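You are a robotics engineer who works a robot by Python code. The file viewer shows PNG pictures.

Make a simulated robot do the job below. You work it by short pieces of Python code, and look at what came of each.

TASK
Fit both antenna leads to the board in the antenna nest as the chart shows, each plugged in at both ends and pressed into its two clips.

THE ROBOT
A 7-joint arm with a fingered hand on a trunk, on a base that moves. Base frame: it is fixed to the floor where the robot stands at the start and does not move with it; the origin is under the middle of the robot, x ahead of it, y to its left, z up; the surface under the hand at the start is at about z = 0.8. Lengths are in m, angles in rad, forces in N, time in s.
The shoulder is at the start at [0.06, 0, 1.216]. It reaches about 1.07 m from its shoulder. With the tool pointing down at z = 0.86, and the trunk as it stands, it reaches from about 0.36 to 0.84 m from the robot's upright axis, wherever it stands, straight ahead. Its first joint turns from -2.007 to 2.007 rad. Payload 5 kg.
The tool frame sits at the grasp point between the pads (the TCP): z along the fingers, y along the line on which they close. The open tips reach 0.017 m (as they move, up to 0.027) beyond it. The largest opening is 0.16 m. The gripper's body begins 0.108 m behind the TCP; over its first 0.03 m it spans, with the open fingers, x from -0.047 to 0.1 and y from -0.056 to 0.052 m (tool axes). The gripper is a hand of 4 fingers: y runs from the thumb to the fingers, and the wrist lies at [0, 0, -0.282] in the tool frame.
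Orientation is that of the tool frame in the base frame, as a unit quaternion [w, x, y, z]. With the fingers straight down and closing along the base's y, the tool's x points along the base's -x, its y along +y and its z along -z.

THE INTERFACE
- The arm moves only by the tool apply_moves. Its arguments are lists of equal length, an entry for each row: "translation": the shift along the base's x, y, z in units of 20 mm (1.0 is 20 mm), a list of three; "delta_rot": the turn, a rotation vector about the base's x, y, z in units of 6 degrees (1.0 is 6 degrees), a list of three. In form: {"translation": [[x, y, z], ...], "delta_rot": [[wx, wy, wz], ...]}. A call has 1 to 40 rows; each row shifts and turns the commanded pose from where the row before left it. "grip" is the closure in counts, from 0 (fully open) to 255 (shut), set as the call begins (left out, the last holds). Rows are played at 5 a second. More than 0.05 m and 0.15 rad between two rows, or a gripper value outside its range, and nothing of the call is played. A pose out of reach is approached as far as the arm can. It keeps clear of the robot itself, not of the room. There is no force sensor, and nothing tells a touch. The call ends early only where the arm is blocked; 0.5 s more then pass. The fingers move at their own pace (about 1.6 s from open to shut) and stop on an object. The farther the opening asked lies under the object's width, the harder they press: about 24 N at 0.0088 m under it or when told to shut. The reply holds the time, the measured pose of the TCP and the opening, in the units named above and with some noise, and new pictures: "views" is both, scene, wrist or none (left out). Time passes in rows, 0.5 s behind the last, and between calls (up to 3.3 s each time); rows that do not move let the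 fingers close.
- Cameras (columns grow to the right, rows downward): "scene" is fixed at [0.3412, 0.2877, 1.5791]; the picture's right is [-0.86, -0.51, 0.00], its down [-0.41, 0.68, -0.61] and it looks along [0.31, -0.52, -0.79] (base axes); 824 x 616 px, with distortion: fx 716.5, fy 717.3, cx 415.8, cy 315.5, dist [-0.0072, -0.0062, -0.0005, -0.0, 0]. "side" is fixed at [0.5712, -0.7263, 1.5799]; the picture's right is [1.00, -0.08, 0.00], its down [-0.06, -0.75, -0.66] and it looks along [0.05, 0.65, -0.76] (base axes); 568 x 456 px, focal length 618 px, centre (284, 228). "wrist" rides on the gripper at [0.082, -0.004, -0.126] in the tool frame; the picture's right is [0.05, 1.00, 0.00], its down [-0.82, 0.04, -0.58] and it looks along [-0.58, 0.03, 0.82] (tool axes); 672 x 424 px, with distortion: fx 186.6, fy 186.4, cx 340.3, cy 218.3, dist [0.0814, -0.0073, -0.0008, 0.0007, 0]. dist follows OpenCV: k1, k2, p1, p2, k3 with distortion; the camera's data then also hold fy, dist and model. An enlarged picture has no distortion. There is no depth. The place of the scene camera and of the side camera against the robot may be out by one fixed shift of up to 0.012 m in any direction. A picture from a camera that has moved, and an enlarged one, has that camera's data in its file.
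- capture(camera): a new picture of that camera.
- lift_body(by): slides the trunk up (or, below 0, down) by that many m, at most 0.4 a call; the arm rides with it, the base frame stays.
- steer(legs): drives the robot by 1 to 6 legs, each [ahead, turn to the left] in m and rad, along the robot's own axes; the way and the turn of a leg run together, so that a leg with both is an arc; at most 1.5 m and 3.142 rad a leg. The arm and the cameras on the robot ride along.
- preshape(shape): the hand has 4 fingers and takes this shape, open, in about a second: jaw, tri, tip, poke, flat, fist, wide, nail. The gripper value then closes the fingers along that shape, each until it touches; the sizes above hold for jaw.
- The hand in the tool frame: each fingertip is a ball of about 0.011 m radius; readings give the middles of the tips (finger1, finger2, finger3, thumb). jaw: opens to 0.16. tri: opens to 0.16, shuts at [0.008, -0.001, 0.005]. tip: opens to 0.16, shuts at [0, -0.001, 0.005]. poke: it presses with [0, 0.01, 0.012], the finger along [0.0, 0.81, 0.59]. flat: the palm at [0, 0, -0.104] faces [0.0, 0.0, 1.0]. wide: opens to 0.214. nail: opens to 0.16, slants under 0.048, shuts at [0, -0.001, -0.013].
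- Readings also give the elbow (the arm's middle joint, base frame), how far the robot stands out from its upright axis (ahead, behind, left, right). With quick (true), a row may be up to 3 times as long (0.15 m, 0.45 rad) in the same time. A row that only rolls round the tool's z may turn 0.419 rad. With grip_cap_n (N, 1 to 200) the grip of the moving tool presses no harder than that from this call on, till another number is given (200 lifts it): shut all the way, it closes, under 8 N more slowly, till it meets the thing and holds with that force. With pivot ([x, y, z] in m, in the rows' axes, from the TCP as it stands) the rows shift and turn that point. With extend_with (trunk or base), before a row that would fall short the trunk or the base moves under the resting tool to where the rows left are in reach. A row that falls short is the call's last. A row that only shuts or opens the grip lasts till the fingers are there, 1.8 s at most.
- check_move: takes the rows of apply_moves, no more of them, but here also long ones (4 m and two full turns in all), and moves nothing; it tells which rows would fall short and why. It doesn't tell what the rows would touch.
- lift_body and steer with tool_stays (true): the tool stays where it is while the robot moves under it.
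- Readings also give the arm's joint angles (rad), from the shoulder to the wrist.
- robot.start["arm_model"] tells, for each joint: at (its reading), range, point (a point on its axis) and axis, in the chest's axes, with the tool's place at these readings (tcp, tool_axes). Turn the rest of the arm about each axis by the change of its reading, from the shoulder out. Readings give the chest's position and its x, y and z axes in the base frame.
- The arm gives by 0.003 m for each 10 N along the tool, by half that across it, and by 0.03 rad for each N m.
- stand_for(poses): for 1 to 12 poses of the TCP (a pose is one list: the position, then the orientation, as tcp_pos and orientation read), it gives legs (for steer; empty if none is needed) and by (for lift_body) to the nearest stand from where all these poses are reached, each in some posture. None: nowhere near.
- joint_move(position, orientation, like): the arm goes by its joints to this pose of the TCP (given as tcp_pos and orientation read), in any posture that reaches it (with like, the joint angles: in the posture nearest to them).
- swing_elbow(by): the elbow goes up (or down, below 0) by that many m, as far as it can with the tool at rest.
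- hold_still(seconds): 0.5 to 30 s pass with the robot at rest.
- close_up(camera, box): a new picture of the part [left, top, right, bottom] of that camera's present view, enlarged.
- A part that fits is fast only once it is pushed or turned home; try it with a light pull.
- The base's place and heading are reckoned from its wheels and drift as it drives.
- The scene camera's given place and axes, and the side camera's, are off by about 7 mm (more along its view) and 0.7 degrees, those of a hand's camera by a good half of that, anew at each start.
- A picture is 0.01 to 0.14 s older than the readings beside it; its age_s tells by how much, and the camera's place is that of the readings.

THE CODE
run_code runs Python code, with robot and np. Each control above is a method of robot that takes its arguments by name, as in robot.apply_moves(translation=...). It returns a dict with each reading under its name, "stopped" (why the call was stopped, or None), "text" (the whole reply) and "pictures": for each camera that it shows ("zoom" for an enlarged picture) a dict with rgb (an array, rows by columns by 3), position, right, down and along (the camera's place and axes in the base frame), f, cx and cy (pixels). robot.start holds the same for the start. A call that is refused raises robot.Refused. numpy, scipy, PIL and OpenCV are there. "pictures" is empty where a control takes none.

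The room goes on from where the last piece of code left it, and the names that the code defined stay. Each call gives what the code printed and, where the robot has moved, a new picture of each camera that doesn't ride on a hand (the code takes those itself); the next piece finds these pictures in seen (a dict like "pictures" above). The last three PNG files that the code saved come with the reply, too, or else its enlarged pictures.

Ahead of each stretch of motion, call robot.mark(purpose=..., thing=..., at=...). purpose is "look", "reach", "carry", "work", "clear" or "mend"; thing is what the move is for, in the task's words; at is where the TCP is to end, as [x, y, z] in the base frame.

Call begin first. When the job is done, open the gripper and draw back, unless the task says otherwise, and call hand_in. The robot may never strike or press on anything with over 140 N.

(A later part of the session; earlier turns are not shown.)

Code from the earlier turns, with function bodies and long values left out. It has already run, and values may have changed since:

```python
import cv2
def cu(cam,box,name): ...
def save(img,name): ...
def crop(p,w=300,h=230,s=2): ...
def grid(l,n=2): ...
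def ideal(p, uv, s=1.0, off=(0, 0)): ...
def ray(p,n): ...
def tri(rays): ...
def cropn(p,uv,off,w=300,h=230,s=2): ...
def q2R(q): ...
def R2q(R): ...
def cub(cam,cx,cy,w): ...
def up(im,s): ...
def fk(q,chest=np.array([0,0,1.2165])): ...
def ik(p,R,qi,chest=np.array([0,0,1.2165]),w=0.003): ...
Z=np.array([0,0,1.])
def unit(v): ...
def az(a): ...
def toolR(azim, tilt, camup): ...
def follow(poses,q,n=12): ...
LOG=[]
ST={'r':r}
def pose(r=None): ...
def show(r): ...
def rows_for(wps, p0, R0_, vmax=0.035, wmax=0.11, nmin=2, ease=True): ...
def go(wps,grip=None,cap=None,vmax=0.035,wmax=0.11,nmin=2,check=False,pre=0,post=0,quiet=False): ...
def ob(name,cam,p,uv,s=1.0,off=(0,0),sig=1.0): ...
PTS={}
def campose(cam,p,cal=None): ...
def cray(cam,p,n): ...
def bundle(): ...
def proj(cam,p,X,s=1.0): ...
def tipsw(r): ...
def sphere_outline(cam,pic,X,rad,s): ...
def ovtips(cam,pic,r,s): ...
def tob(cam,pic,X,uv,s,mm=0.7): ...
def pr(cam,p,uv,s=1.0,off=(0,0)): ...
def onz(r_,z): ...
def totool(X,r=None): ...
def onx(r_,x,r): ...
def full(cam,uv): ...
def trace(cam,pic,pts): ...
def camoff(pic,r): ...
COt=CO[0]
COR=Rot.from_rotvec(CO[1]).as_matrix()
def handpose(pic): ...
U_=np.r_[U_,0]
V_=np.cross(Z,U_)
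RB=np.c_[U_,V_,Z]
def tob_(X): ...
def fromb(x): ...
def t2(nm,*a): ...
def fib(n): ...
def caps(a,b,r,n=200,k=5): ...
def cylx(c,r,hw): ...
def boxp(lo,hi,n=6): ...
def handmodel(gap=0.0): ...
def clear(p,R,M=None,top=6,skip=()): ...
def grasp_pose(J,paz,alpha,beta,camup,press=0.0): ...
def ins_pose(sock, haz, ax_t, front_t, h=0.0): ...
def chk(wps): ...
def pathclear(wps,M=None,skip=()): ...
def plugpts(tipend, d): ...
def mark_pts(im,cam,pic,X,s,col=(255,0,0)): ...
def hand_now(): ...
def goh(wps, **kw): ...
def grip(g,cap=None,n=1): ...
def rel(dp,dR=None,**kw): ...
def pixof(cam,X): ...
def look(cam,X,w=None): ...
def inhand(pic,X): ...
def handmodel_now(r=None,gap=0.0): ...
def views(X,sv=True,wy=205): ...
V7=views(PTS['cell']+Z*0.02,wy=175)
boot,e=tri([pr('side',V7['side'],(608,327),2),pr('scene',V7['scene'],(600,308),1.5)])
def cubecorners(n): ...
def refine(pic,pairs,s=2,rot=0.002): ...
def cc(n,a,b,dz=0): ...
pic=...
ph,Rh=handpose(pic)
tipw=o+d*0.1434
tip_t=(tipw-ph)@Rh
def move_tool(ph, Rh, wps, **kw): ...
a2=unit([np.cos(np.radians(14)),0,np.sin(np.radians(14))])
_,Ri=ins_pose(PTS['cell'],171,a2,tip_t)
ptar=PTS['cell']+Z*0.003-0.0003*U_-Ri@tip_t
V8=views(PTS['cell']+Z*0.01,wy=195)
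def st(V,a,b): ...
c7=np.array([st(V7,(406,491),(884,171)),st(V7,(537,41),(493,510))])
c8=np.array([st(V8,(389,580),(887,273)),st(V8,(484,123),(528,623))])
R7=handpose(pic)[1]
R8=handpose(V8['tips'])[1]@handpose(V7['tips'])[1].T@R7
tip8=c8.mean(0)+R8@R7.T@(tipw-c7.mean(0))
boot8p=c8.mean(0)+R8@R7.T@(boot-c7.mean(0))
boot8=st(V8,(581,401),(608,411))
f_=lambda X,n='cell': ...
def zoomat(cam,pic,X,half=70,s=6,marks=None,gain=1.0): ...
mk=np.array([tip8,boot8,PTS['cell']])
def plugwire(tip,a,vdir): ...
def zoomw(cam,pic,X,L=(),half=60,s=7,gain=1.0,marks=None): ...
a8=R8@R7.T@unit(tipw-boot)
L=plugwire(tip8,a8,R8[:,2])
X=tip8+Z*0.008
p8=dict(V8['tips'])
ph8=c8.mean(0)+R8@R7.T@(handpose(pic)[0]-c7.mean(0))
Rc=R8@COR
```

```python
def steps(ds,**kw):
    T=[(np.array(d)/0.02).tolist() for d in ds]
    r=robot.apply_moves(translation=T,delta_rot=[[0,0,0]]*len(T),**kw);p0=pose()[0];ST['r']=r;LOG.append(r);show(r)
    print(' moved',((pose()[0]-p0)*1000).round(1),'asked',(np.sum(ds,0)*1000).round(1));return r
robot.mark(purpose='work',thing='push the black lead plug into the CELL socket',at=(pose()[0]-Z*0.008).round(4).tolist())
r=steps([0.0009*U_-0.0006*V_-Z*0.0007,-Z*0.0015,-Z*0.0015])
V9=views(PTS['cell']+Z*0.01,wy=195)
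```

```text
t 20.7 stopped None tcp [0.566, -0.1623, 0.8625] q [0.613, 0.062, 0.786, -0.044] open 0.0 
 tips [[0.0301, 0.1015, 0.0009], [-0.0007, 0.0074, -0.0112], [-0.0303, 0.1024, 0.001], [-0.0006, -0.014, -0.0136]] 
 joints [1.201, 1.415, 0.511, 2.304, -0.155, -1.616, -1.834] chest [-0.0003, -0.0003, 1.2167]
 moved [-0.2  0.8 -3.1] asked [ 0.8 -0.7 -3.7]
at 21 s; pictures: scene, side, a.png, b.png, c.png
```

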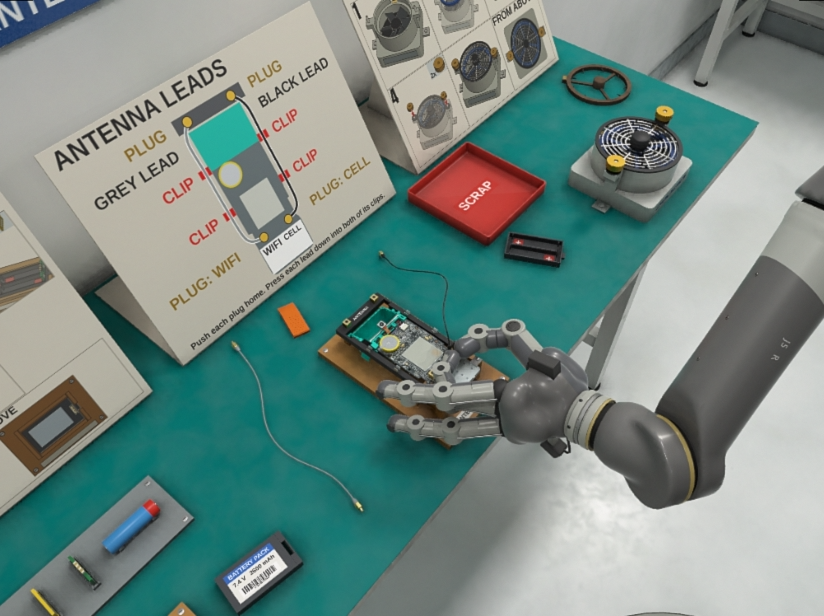

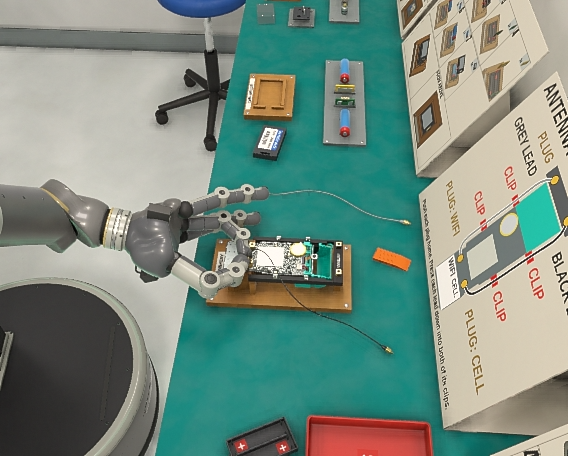

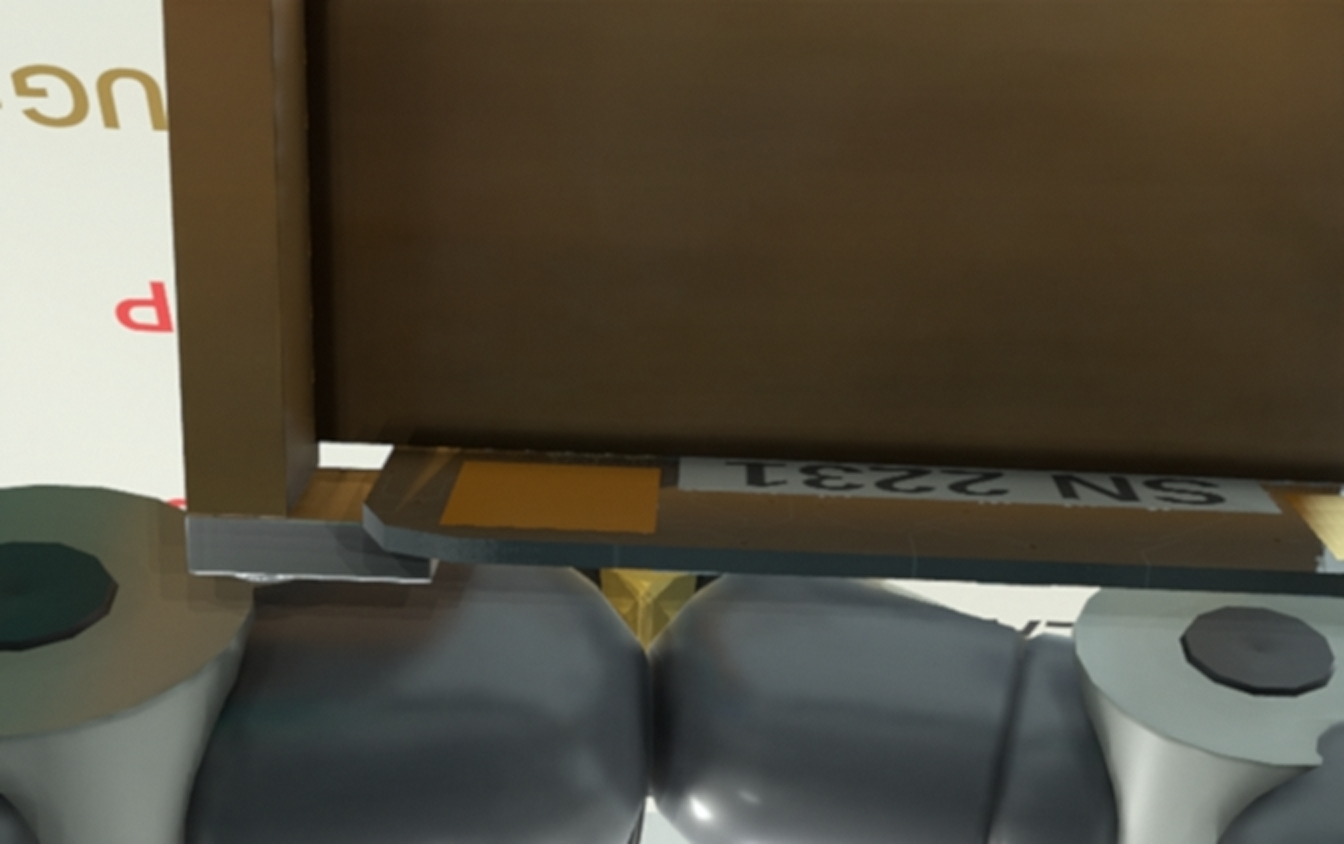

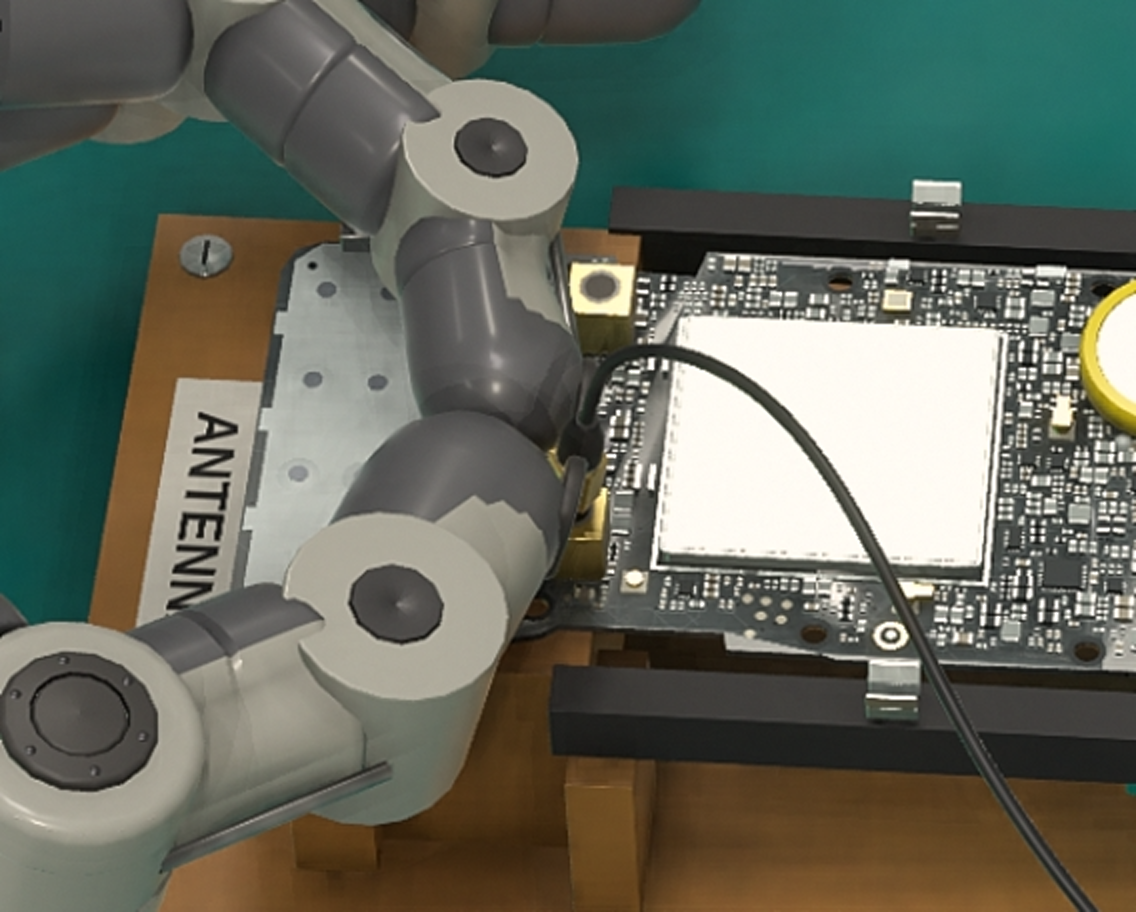

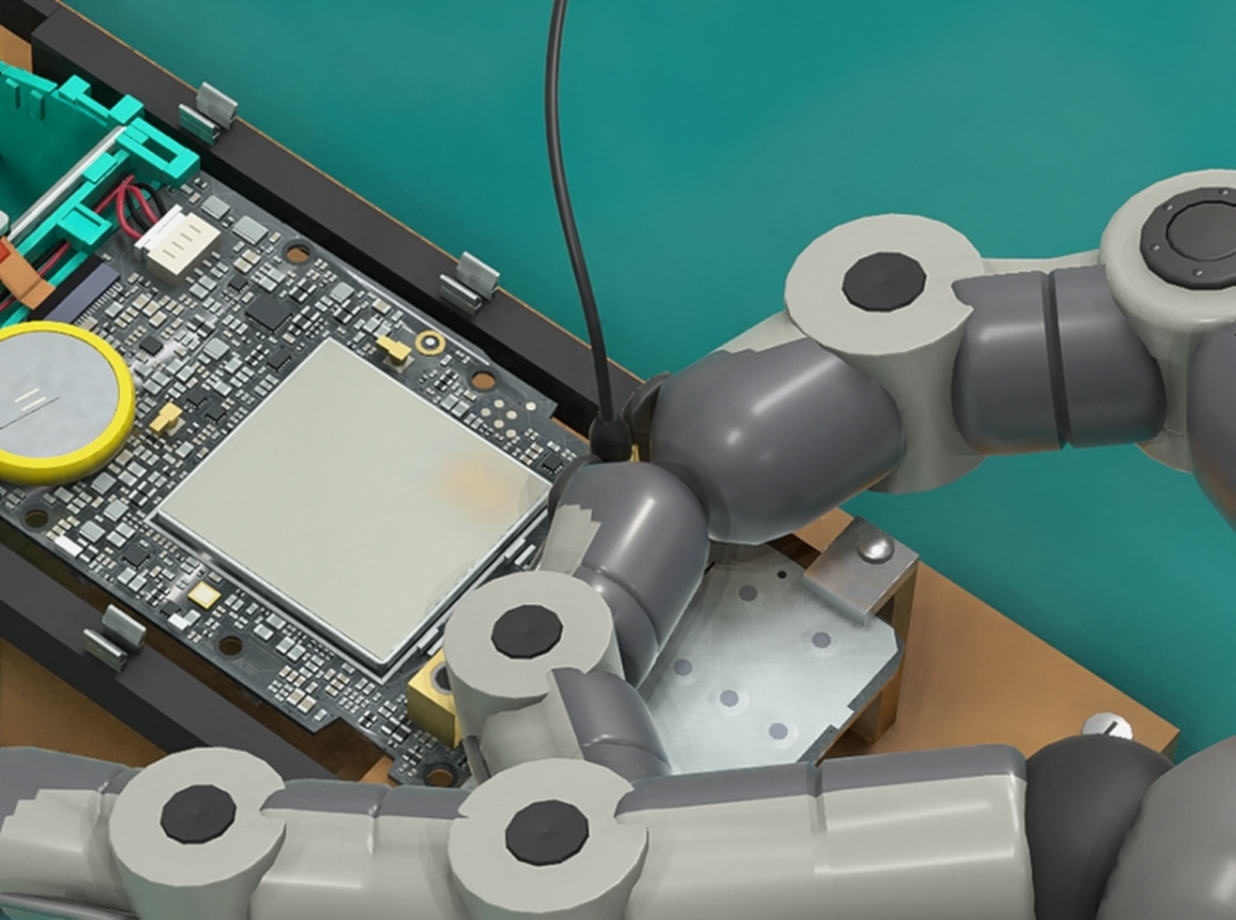

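```python
def match(cam,pa,pb,X,half=14,rng=40,Xb=None):
    ua=proj(cam,pa,X)[0];ub=proj(cam,pb,X if Xb is None else Xb)[0]
    ga=cv2.cvtColor(pa['rgb'],cv2.COLOR_RGB2GRAY).astype(np.float32);gb=cv2.cvtColor(pb['rgb'],cv2.COLOR_RGB2GRAY).astype(np.float32)
    t=cv2.getRectSubPix(ga,(2*half+1,)*2,tuple(ua));w=cv2.getRectSubPix(gb,(2*(half+rng)+1,)*2,tuple(ub))
    m=cv2.matchTemplate(w,t,cv2.TM_CCOEFF_NORMED);iy,ix=np.unravel_index(m[1:-1,1:-1].argmax(),(m.shape[0]-2,m.shape[1]-2));iy+=1;ix+=1
    sp=lambda a,b,c:0.5*(a-c)/(a-2*b+c)
    return ub+[ix+sp(*m[iy,ix-1:ix+2])-rng,iy+sp(*m[iy-1:iy+2,ix])-rng],m.max()
def track(Va,Vb,X,half=30,rng=40,Xb=None):
    ms=[match(c,Va[c],Vb[c],X,half,rng,Xb) for c in('side','scene')]
    Y,e=tri([pr(c,Vb[c],m[0]) for c,m in zip(('side','scene'),ms)])
    if max(e)>0.0003 or min(m[1] for m in ms)<0.7: print('  weak track',np.round(e,4),[round(float(m[1]),2) for m in ms])
    return Y
c9=np.array([track(V8,V9,x) for x in c8]);print('caps moved',((c9-c8)@RB*1000).round(2))
b9=track(V8,V9,boot8-Z*0.002,9);print('boot moved',((b9-boot8+Z*0.002)@RB*1000).round(2))
tip9=tip8-Z*0.0004+(c9-c8).mean(0);print('tip',f_(tip9))
```

```text
caps moved [[ 0.67 -0.78 -3.32]
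 [ 0.68 -0.78 -3.32]]
boot moved [ 0.49 -0.67 -3.13]
tip [-0.46 -0.13 -1.04]
at 21 s; pictures: none, as the robot has not moved
```

```python
r=steps([-Z*0.0015,-Z*0.0015,-Z*0.0015])
V10=views(PTS['cell']+Z*0.01,wy=195)
c10=np.array([track(V9,V10,x) for x in c9]);print('caps moved',((c10-c9)@RB*1000).round(2))
b10=track(V9,V10,b9,9);print('boot moved',((b10-b9)@RB*1000).round(2))
X=PTS['cell']+Z*0.006
save(np.hstack([zoomw('side',V10['side'],X,(),50,7,1.5),zoomw('scene',V10['scene'],X,(),50,7,1.8)]),'a')
```

```text
t 21.7 stopped None tcp [0.5661, -0.1621, 0.8612] q [0.615, 0.06, 0.785, -0.044] open 0.0 
 tips [[0.0295, 0.0977, 0.0027], [-0.0007, 0.0074, -0.0112], [-0.0295, 0.0988, 0.0034], [-0.0006, -0.014, -0.0136]] 
 joints [1.197, 1.424, 0.508, 2.297, -0.161, -1.621, -1.834] chest [-0.0009, -0.0002, 1.2168]
 moved [ 0.1  0.2 -1.3] asked [ 0.   0.  -4.5]
caps moved [[-0.06  0.14 -1.97]
 [-0.09  0.21 -2.15]]
boot moved [-0.71 -0.36 -2.8 ]
at 22 s; pictures: scene, side, b.png, c.png, a.png
```

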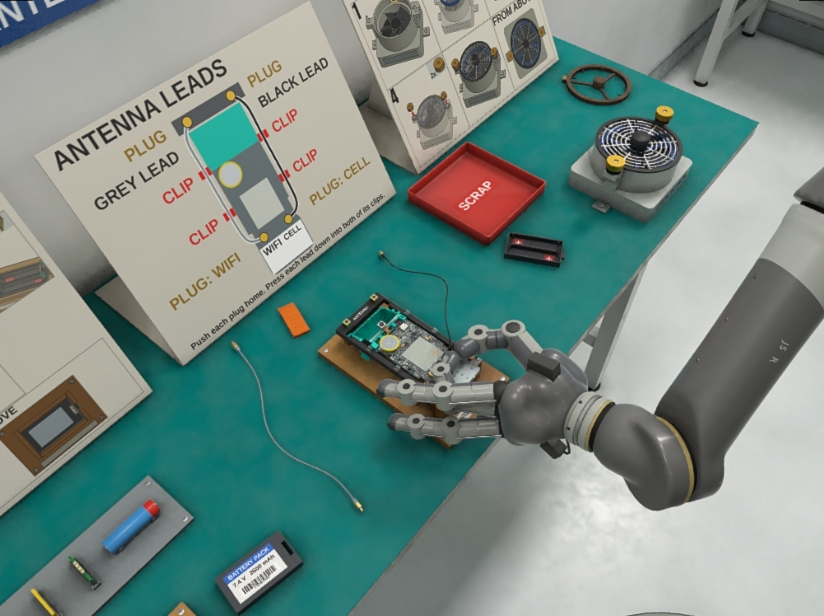

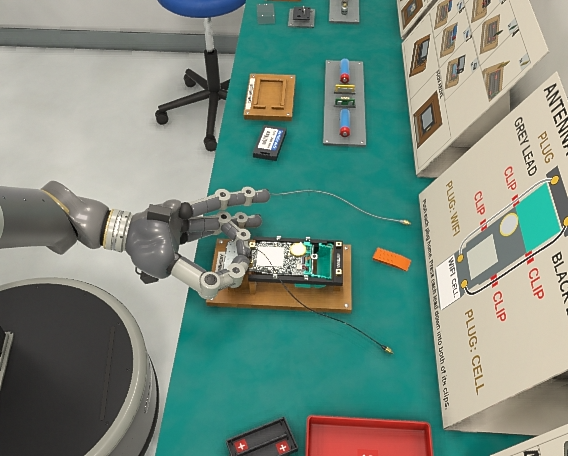

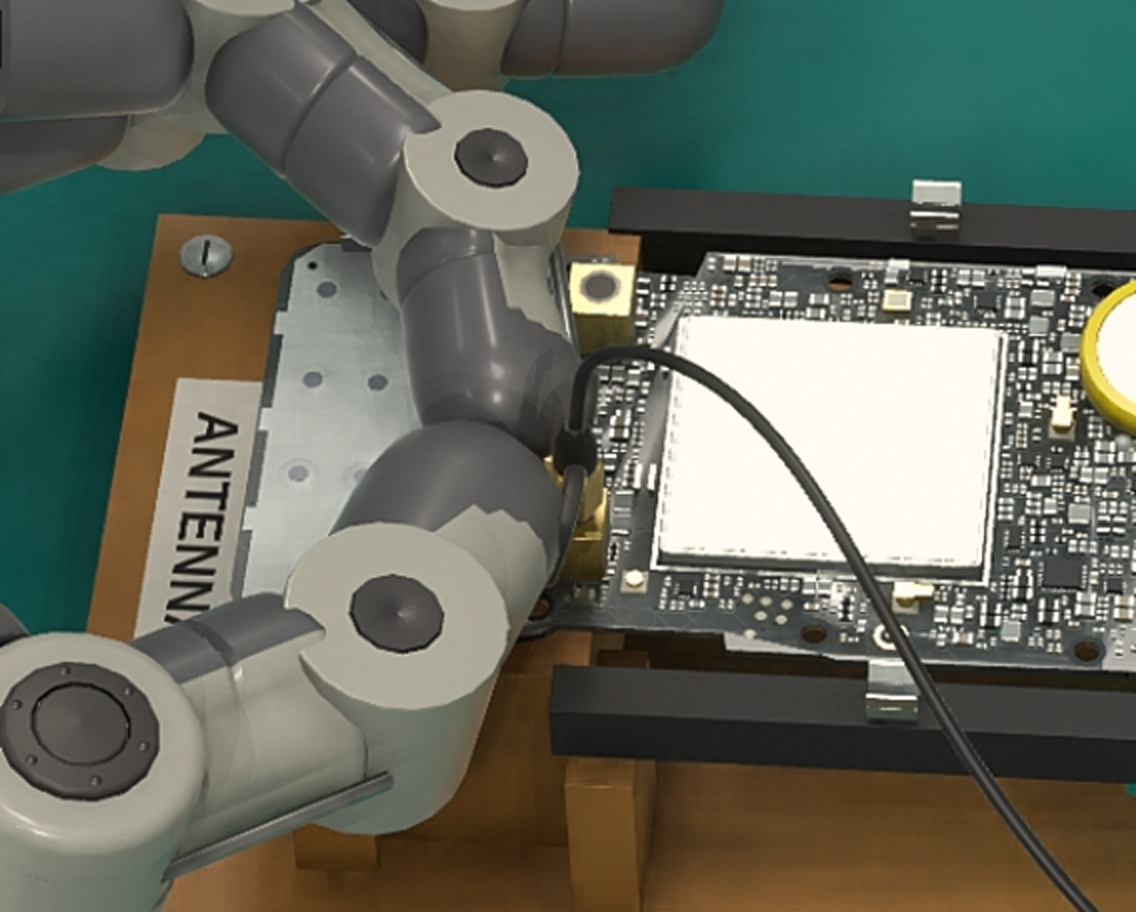

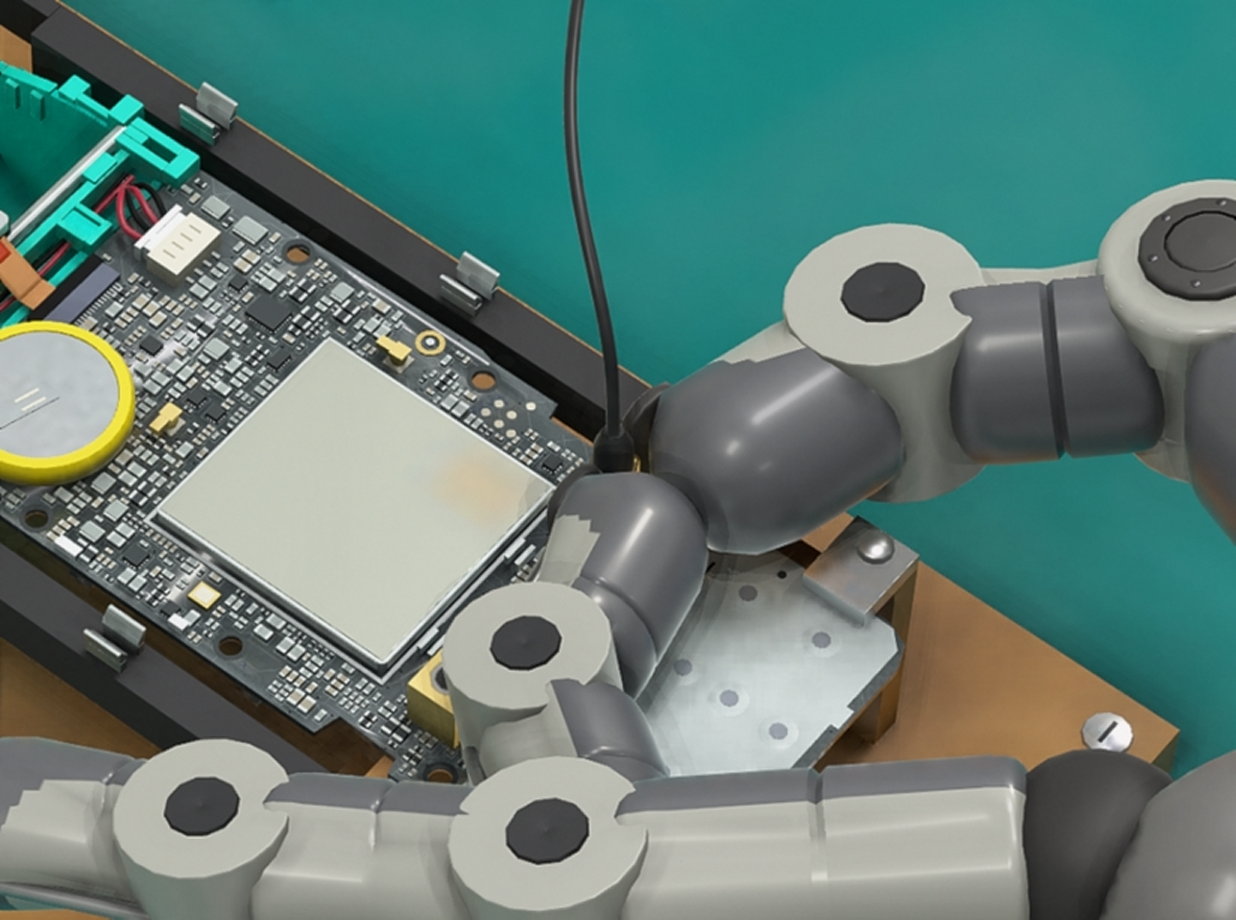

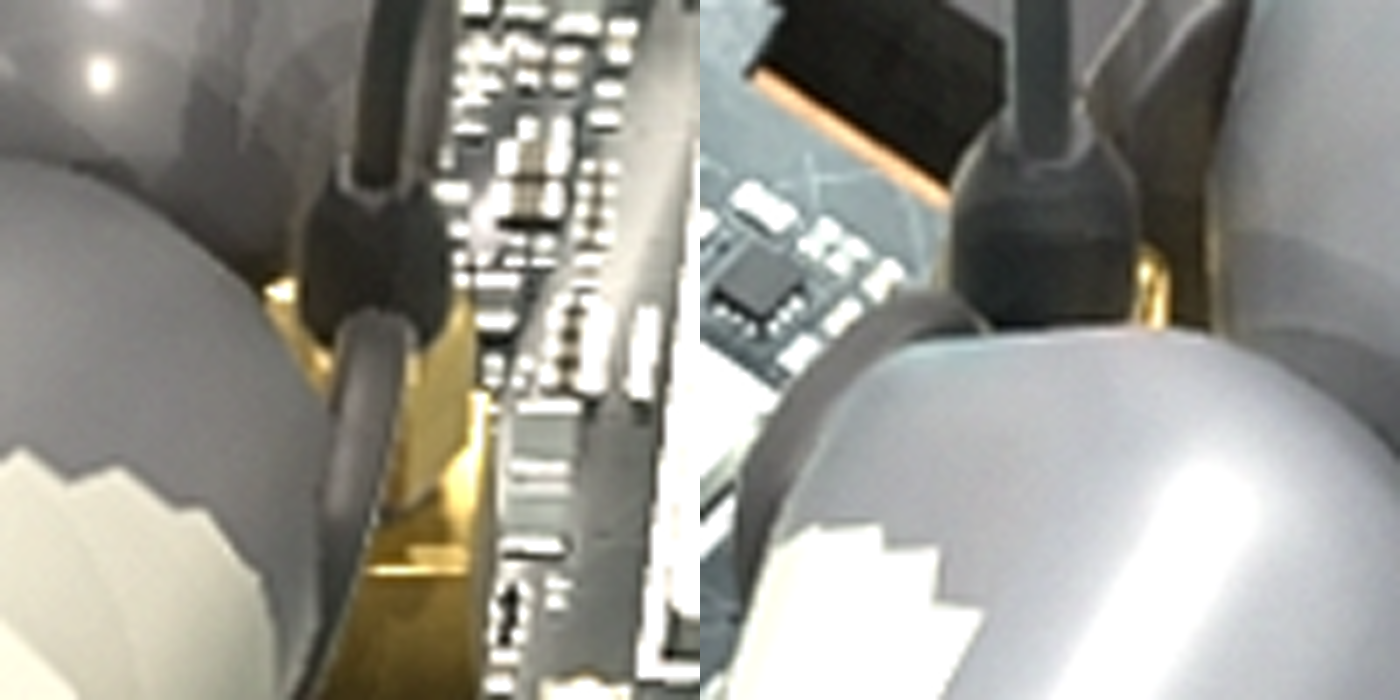

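```python
def zr(cam,pic,X,uv,half,s):
    u=proj(cam,pic,X)[0];x0,y0=int(u[0])-half,int(u[1])-half
    return pr(cam,pic,((uv[0]+.5)/s-.5+x0,(uv[1]+.5)/s-.5+y0))
bt,e=tri([zr('side',V10['side'],X,(376,180),50,7),zr('scene',V10['scene'],X,(343,140),50,7)]);print(f_(bt),e)
def plugwire(tip,a,vdir):
    a=unit(a);b=unit(vdir-a*(a@vdir));c=np.cross(a,b);L=[]
    def ring(s,r,n): t=np.arange(n+1)*2*np.pi/n;return tip-a*s+r*(np.outer(np.cos(t),b)+np.outer(np.sin(t),c))
    h1,h2=ring(.005,.0035,6),ring(.012,.0035,6);L+=[h1,h2]+[np.array([x,y]) for x,y in zip(h1,h2)]
    L+=[ring(.0005,.0013,16),ring(.0155,.0027,16),ring(.019,.0014,16)]
    return L
def cubewire(n): return [np.array([cc(n,a,b) for a,b in((-1,-1),(-1,1),(1,1),(1,-1),(-1,-1))])]
a10=unit(PTS['cell']-Z*0.003-bt);L=plugwire(bt+a10*0.019,a10,U_)+cubewire('cell')
save(np.hstack([zoomw('side',V10['side'],X,L,50,7,1.5),zoomw('scene',V10['scene'],X,L,50,7,1.8)]),'a')
wv=cub('wrist',336,200,200);save(up(wv['rgb'],2),'b')
print('caps',[(tob_(c)*1000).round(1) for c in c10])
```

```text
[ 0.97  0.05 15.46] [8.269004397154229e-07, 8.26900439925783e-07]
caps [array([-146.6,  -50.7,  879.2]), array([-143.4,   18.9,  876.8])]
at 22 s; pictures: a.png, b.png
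```

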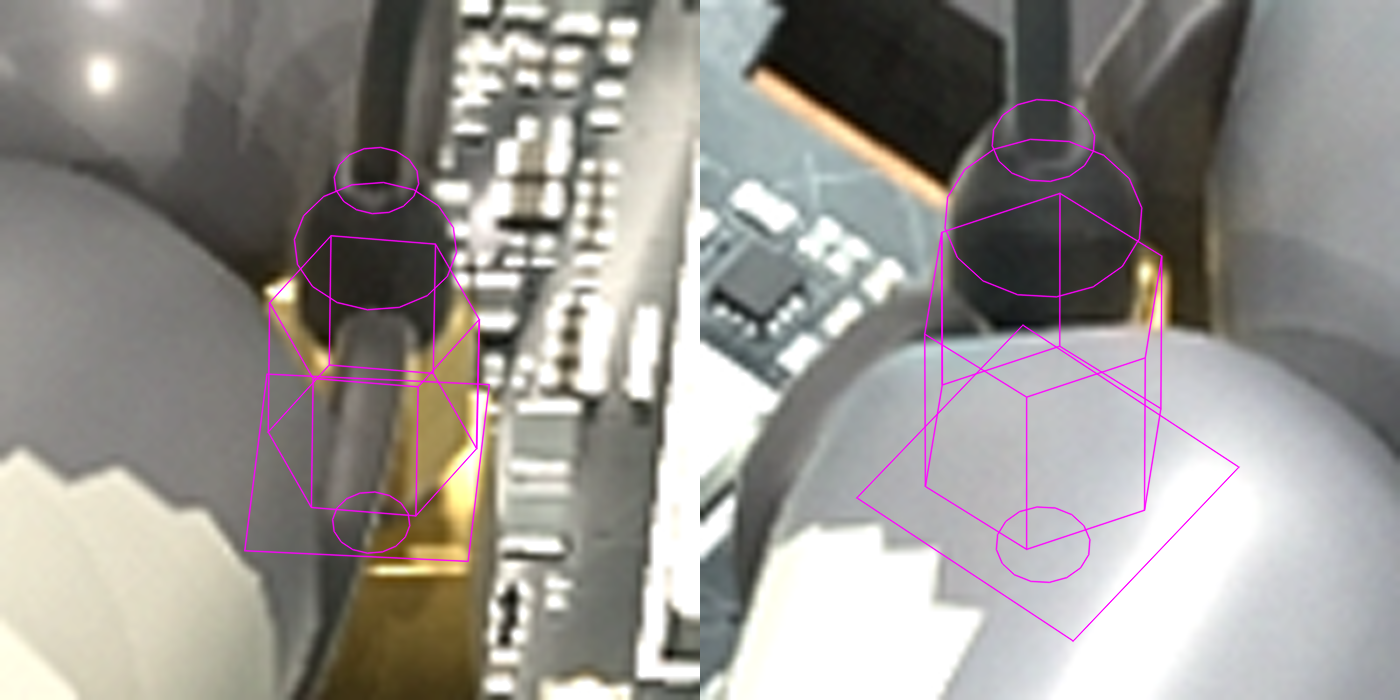

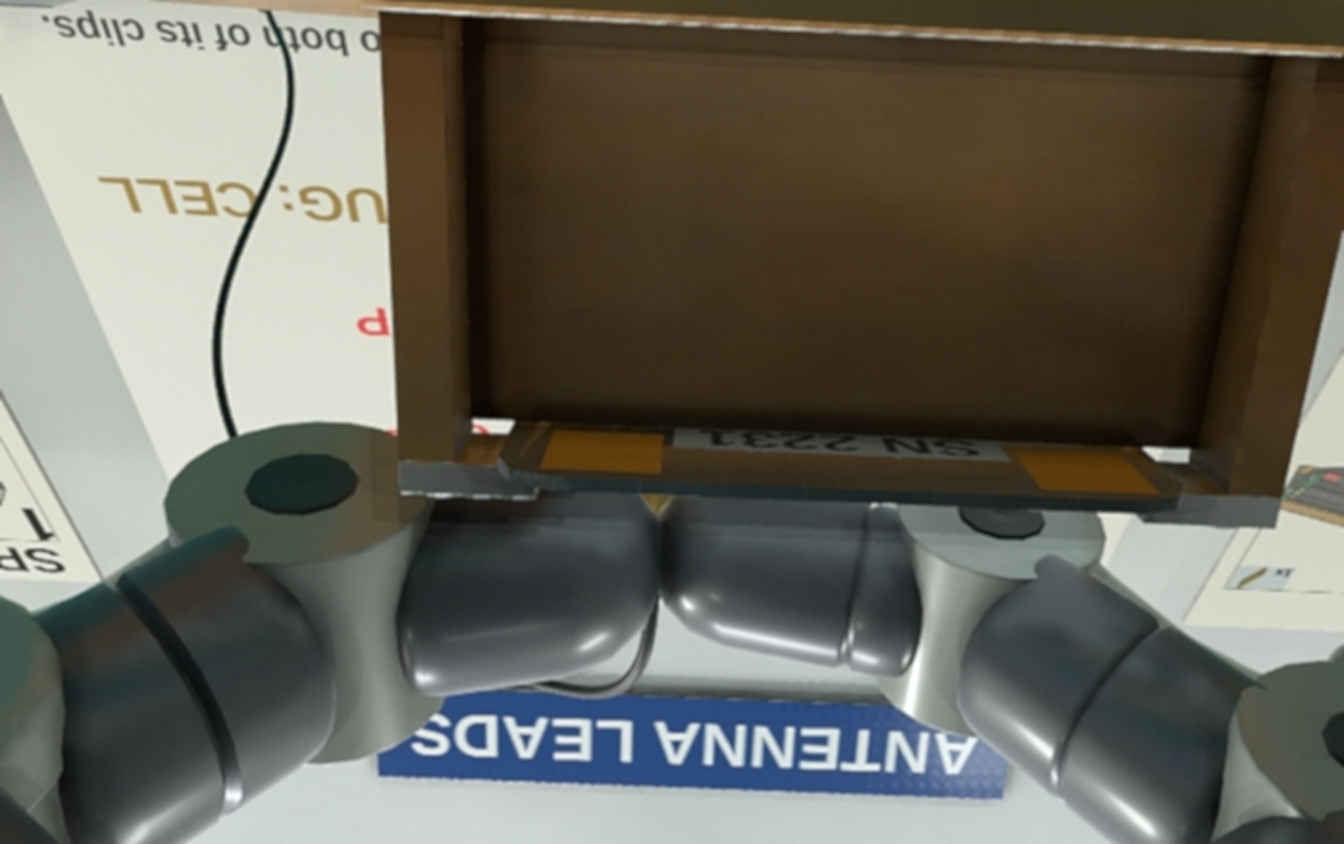

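```python
r=steps([-0.0005*U_-Z*0.0005,-Z*0.001,-Z*0.0007])
V11=views(PTS['cell']+Z*0.01,wy=195,sv=False)
c11=np.array([track(V10,V11,x) for x in c10]);print('caps moved',((c11-c10)@RB*1000).round(2))
b11=track(V10,V11,bt-Z*0.001,9);print('boot',f_(b11+Z*0.001))
save(np.hstack([zoomw('side',V11['side'],X,(),50,7,1.5),zoomw('scene',V11['scene'],X,(),50,7,1.8)]),'a')
```

```text
t 22.4 stopped None tcp [0.5659, -0.162, 0.8612] q [0.616, 0.059, 0.784, -0.044] open 0.0 
 tips [[0.0298, 0.0945, 0.0042], [-0.0007, 0.0074, -0.0112], [-0.0299, 0.094, 0.0044], [-0.0006, -0.014, -0.0136]] 
 joints [1.197, 1.424, 0.506, 2.295, -0.161, -1.621, -1.833] chest [-0.0006, 0.0002, 1.2162]
 moved [-0.2  0.1  0. ] asked [-0.5  0.1 -2.2]
caps moved [[-0.15  0.1   0.01]
 [-0.17  0.02 -0.03]]
boot [ 0.88  0.11 15.38]
at 22 s; pictures: scene, side, a.png
```

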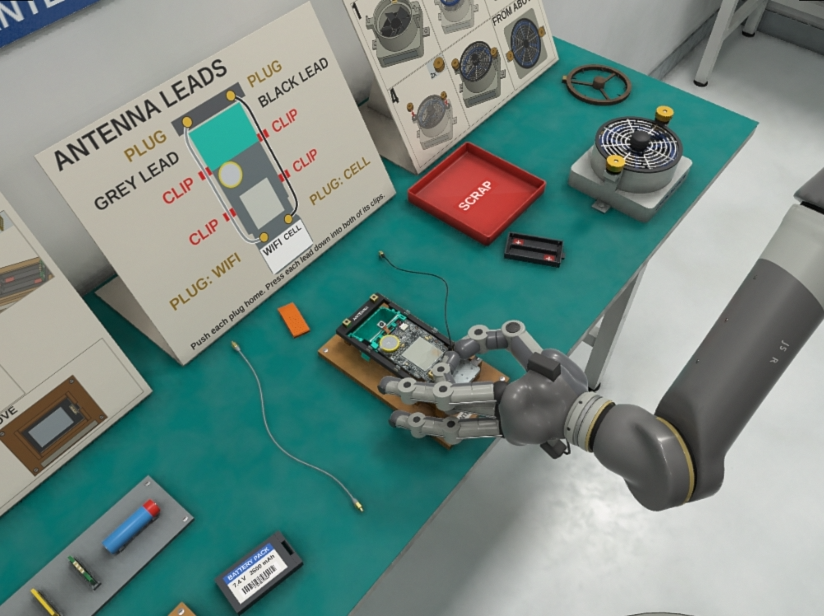

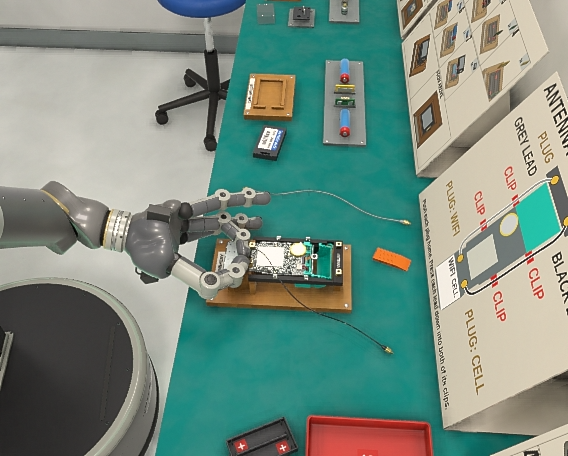

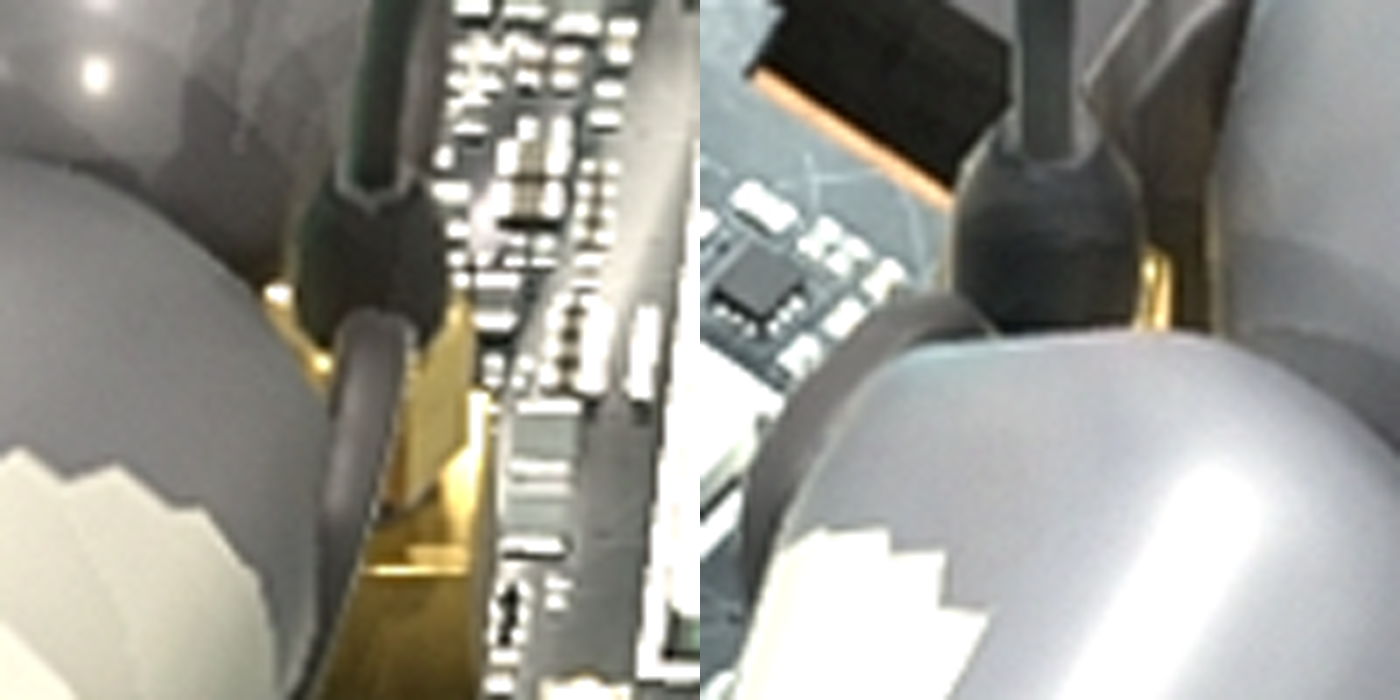

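```python
r=steps([Z*0.0012,Z*0.0012])
V12=views(PTS['cell']+Z*0.01,wy=195,sv=False)
c12=np.array([track(V11,V12,x) for x in c11]);print('caps moved',((c12-c11)@RB*1000).round(2))
b12=track(V11,V12,b11,9);print('boot',f_(b12+Z*0.001))
save(np.hstack([zoomw('side',V12['side'],X,(),50,7,1.5),zoomw('scene',V12['scene'],X,(),50,7,1.8)]),'a')
def flow(pa,pb,uv,half=20,rng=60):
    ga=cv2.cvtColor(pa['rgb'],cv2.COLOR_RGB2GRAY).astype(np.float32);gb=cv2.cvtColor(pb['rgb'],cv2.COLOR_RGB2GRAY).astype(np.float32)
    t=cv2.getRectSubPix(ga,(2*half+1,)*2,uv);w=cv2.getRectSubPix(gb,(2*(half+rng)+1,)*2,uv)
    m=cv2.matchTemplate(w,t,cv2.TM_CCOEFF_NORMED);iy,ix=np.unravel_index(m[1:-1,1:-1].argmax(),(m.shape[0]-2,m.shape[1]-2));iy+=1;ix+=1
    sp=lambda a,b,c:0.5*(a-c)/(a-2*b+c)
    return np.array([ix+sp(*m[iy,ix-1:ix+2])-rng,iy+sp(*m[iy-1:iy+2,ix])-rng]).round(1),round(float(m.max()),2)
for a,b in((V8,V9),(V9,V10),(V10,V11),(V11,V12)):
    print('nest',flow(a['tips'],b['tips'],(330,240 if a is not V8 else 205),14),'chart',flow(a['tips'],b['tips'],(50,50),25),'thumb cap',flow(a['tips'],b['tips'],(40,300),25,10),'f cap',flow(a['tips'],b['tips'],(620,335),20,10))
```

```text
t 23.0 stopped None tcp [0.5657, -0.1621, 0.8613] q [0.615, 0.06, 0.785, -0.044] open 0.0 
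 tips [[0.0298, 0.0945, 0.0042], [-0.0007, 0.0074, -0.0112], [-0.0299, 0.094, 0.0044], [-0.0006, -0.014, -0.0136]] 
 joints [1.197, 1.421, 0.506, 2.299, -0.161, -1.62, -1.833] chest [0.0002, -0.0012, 1.2156]
 moved [-0.2 -0.1  0.1] asked [0.  0.  2.4]
caps moved [[-0.13  0.01  0.07]
 [-0.17 -0.06  0.11]]
boot [ 0.74  0.02 15.5 ]
nest (array([ 6. , 32.4]), 0.98) chart (array([2. , 8.9]), 1.0) thumb cap (array([0. , 0.1]), 1.0) f cap (array([-0.1,  0.1]), 1.0)
nest (array([-1.2, 19.7]), 0.98) chart (array([-1.1,  0.8]), 1.0) thumb cap (array([-0.3,  0. ]), 1.0) f cap (array([0.7, 0. ]), 0.97)
nest (array([-0.5, -0.1]), 0.98) chart (array([-0.7, -1.8]), 0.99) thumb cap (array([ 0., -0.]), 1.0) f cap (array([-0.4,  0.1]), 1.0)
nest (array([ 0.3, -1.7]), 0.98) chart (array([0.2, 1.4]), 0.99) thumb cap (array([0.4, 0. ]), 1.0) f cap (array([-0.4,  0.1]), 0.99)
at 23 s; pictures: scene, side, a.png
```

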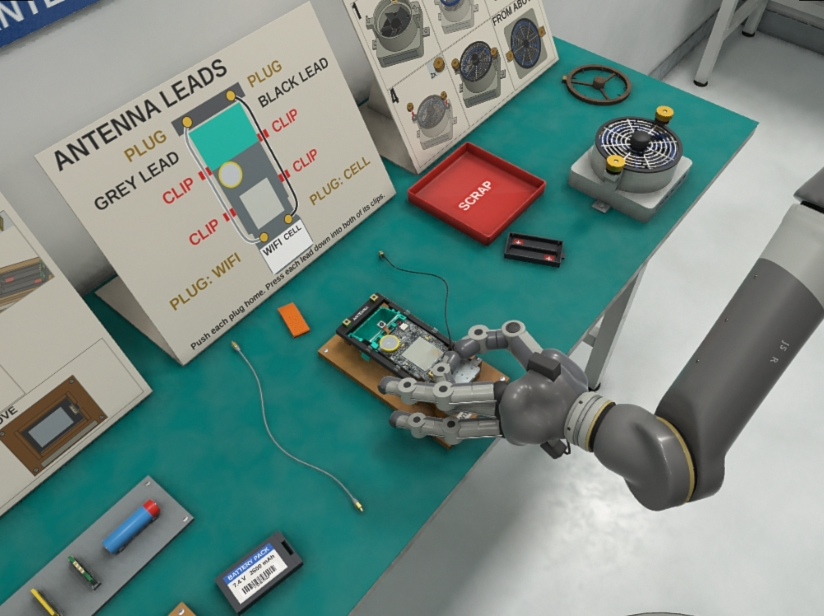

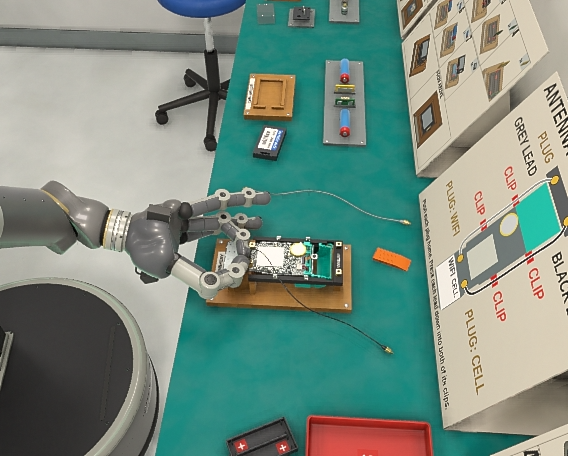

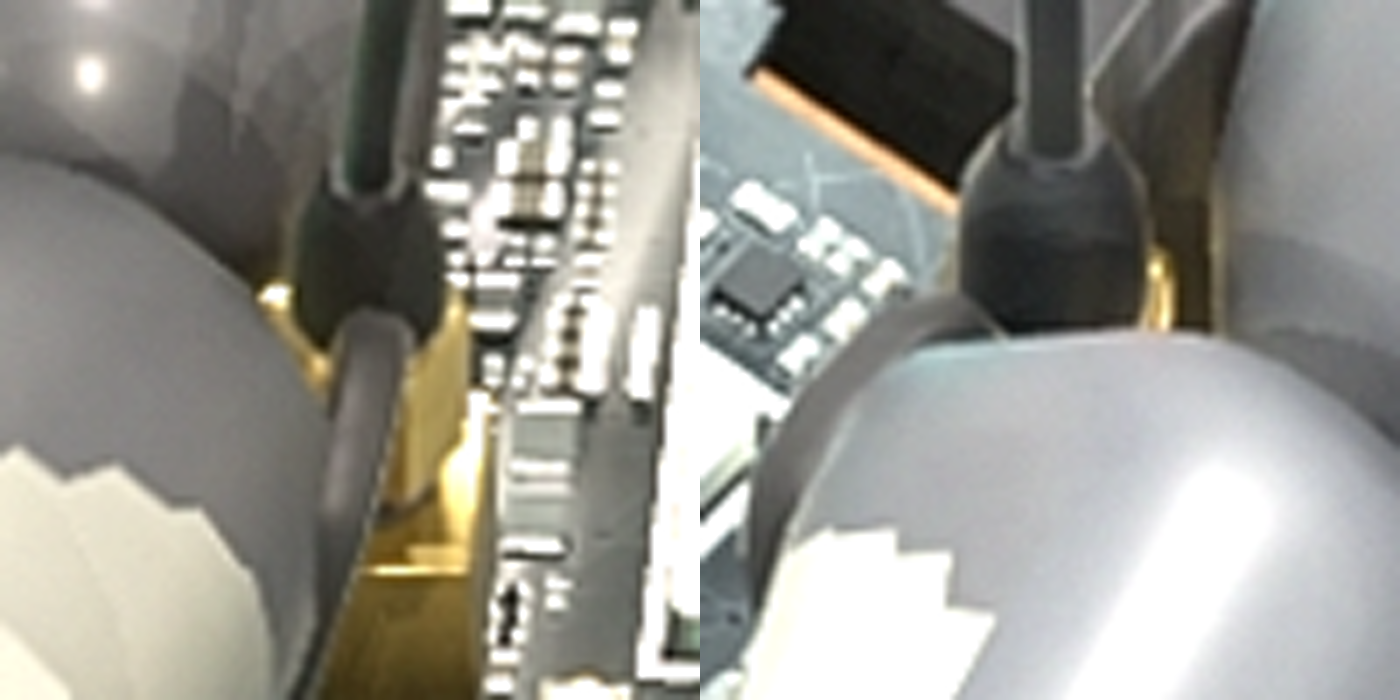

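```python
r=steps([Z*0.002-0.0002*U_])
V13=views(PTS['cell']+Z*0.01,wy=195,sv=False)
c13=np.array([track(V12,V13,x) for x in c12]);print('caps moved',((c13-c12)@RB*1000).round(2))
b13=track(V12,V13,b12,9);print('boot',f_(b13+Z*0.001))
r=steps([[0,0,0],[0,0,0],Z*0.0015,Z*0.0015],grip=243)
V14=views(PTS['cell']+Z*0.01,wy=195)
save(np.hstack([zoomw('side',V14['side'],X,(),50,7,1.5),zoomw('scene',V14['scene'],X,(),50,7,1.8)]),'c')
```

```text
t 23.4 stopped None tcp [0.5657, -0.1619, 0.8615] q [0.615, 0.062, 0.785, -0.045] open 0.0 
 tips [[0.0298, 0.0945, 0.0042], [-0.0007, 0.0074, -0.0112], [-0.0299, 0.094, 0.0044], [-0.0006, -0.014, -0.0136]] 
 joints [1.197, 1.419, 0.508, 2.302, -0.155, -1.62, -1.834] chest [0.0005, -0.0014, 1.2156]
 moved [0.  0.2 0.2] asked [-0.2  0.   2. ]
caps moved [[-0.02  0.07  0.13]
 [ 0.    0.01  0.24]]
boot [ 0.76  0.   15.55]
t 25.2 stopped None tcp [0.5644, -0.162, 0.8636] q [0.614, 0.062, 0.786, -0.044] open 0.0076 
 tips [[0.0301, 0.1243, -0.0154], [0.0001, 0.0151, -0.0109], [-0.0304, 0.1241, -0.0149], [-0.0002, -0.0174, -0.0137]] 
 joints [1.199, 1.414, 0.511, 2.309, -0.152, -1.62, -1.834] chest [0.0005, -0.0013, 1.2157]
 moved [-1.3 -0.1  2.1] asked [0. 0. 3.]
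at 25 s; pictures: scene, side, a.png, b.png, c.png
```

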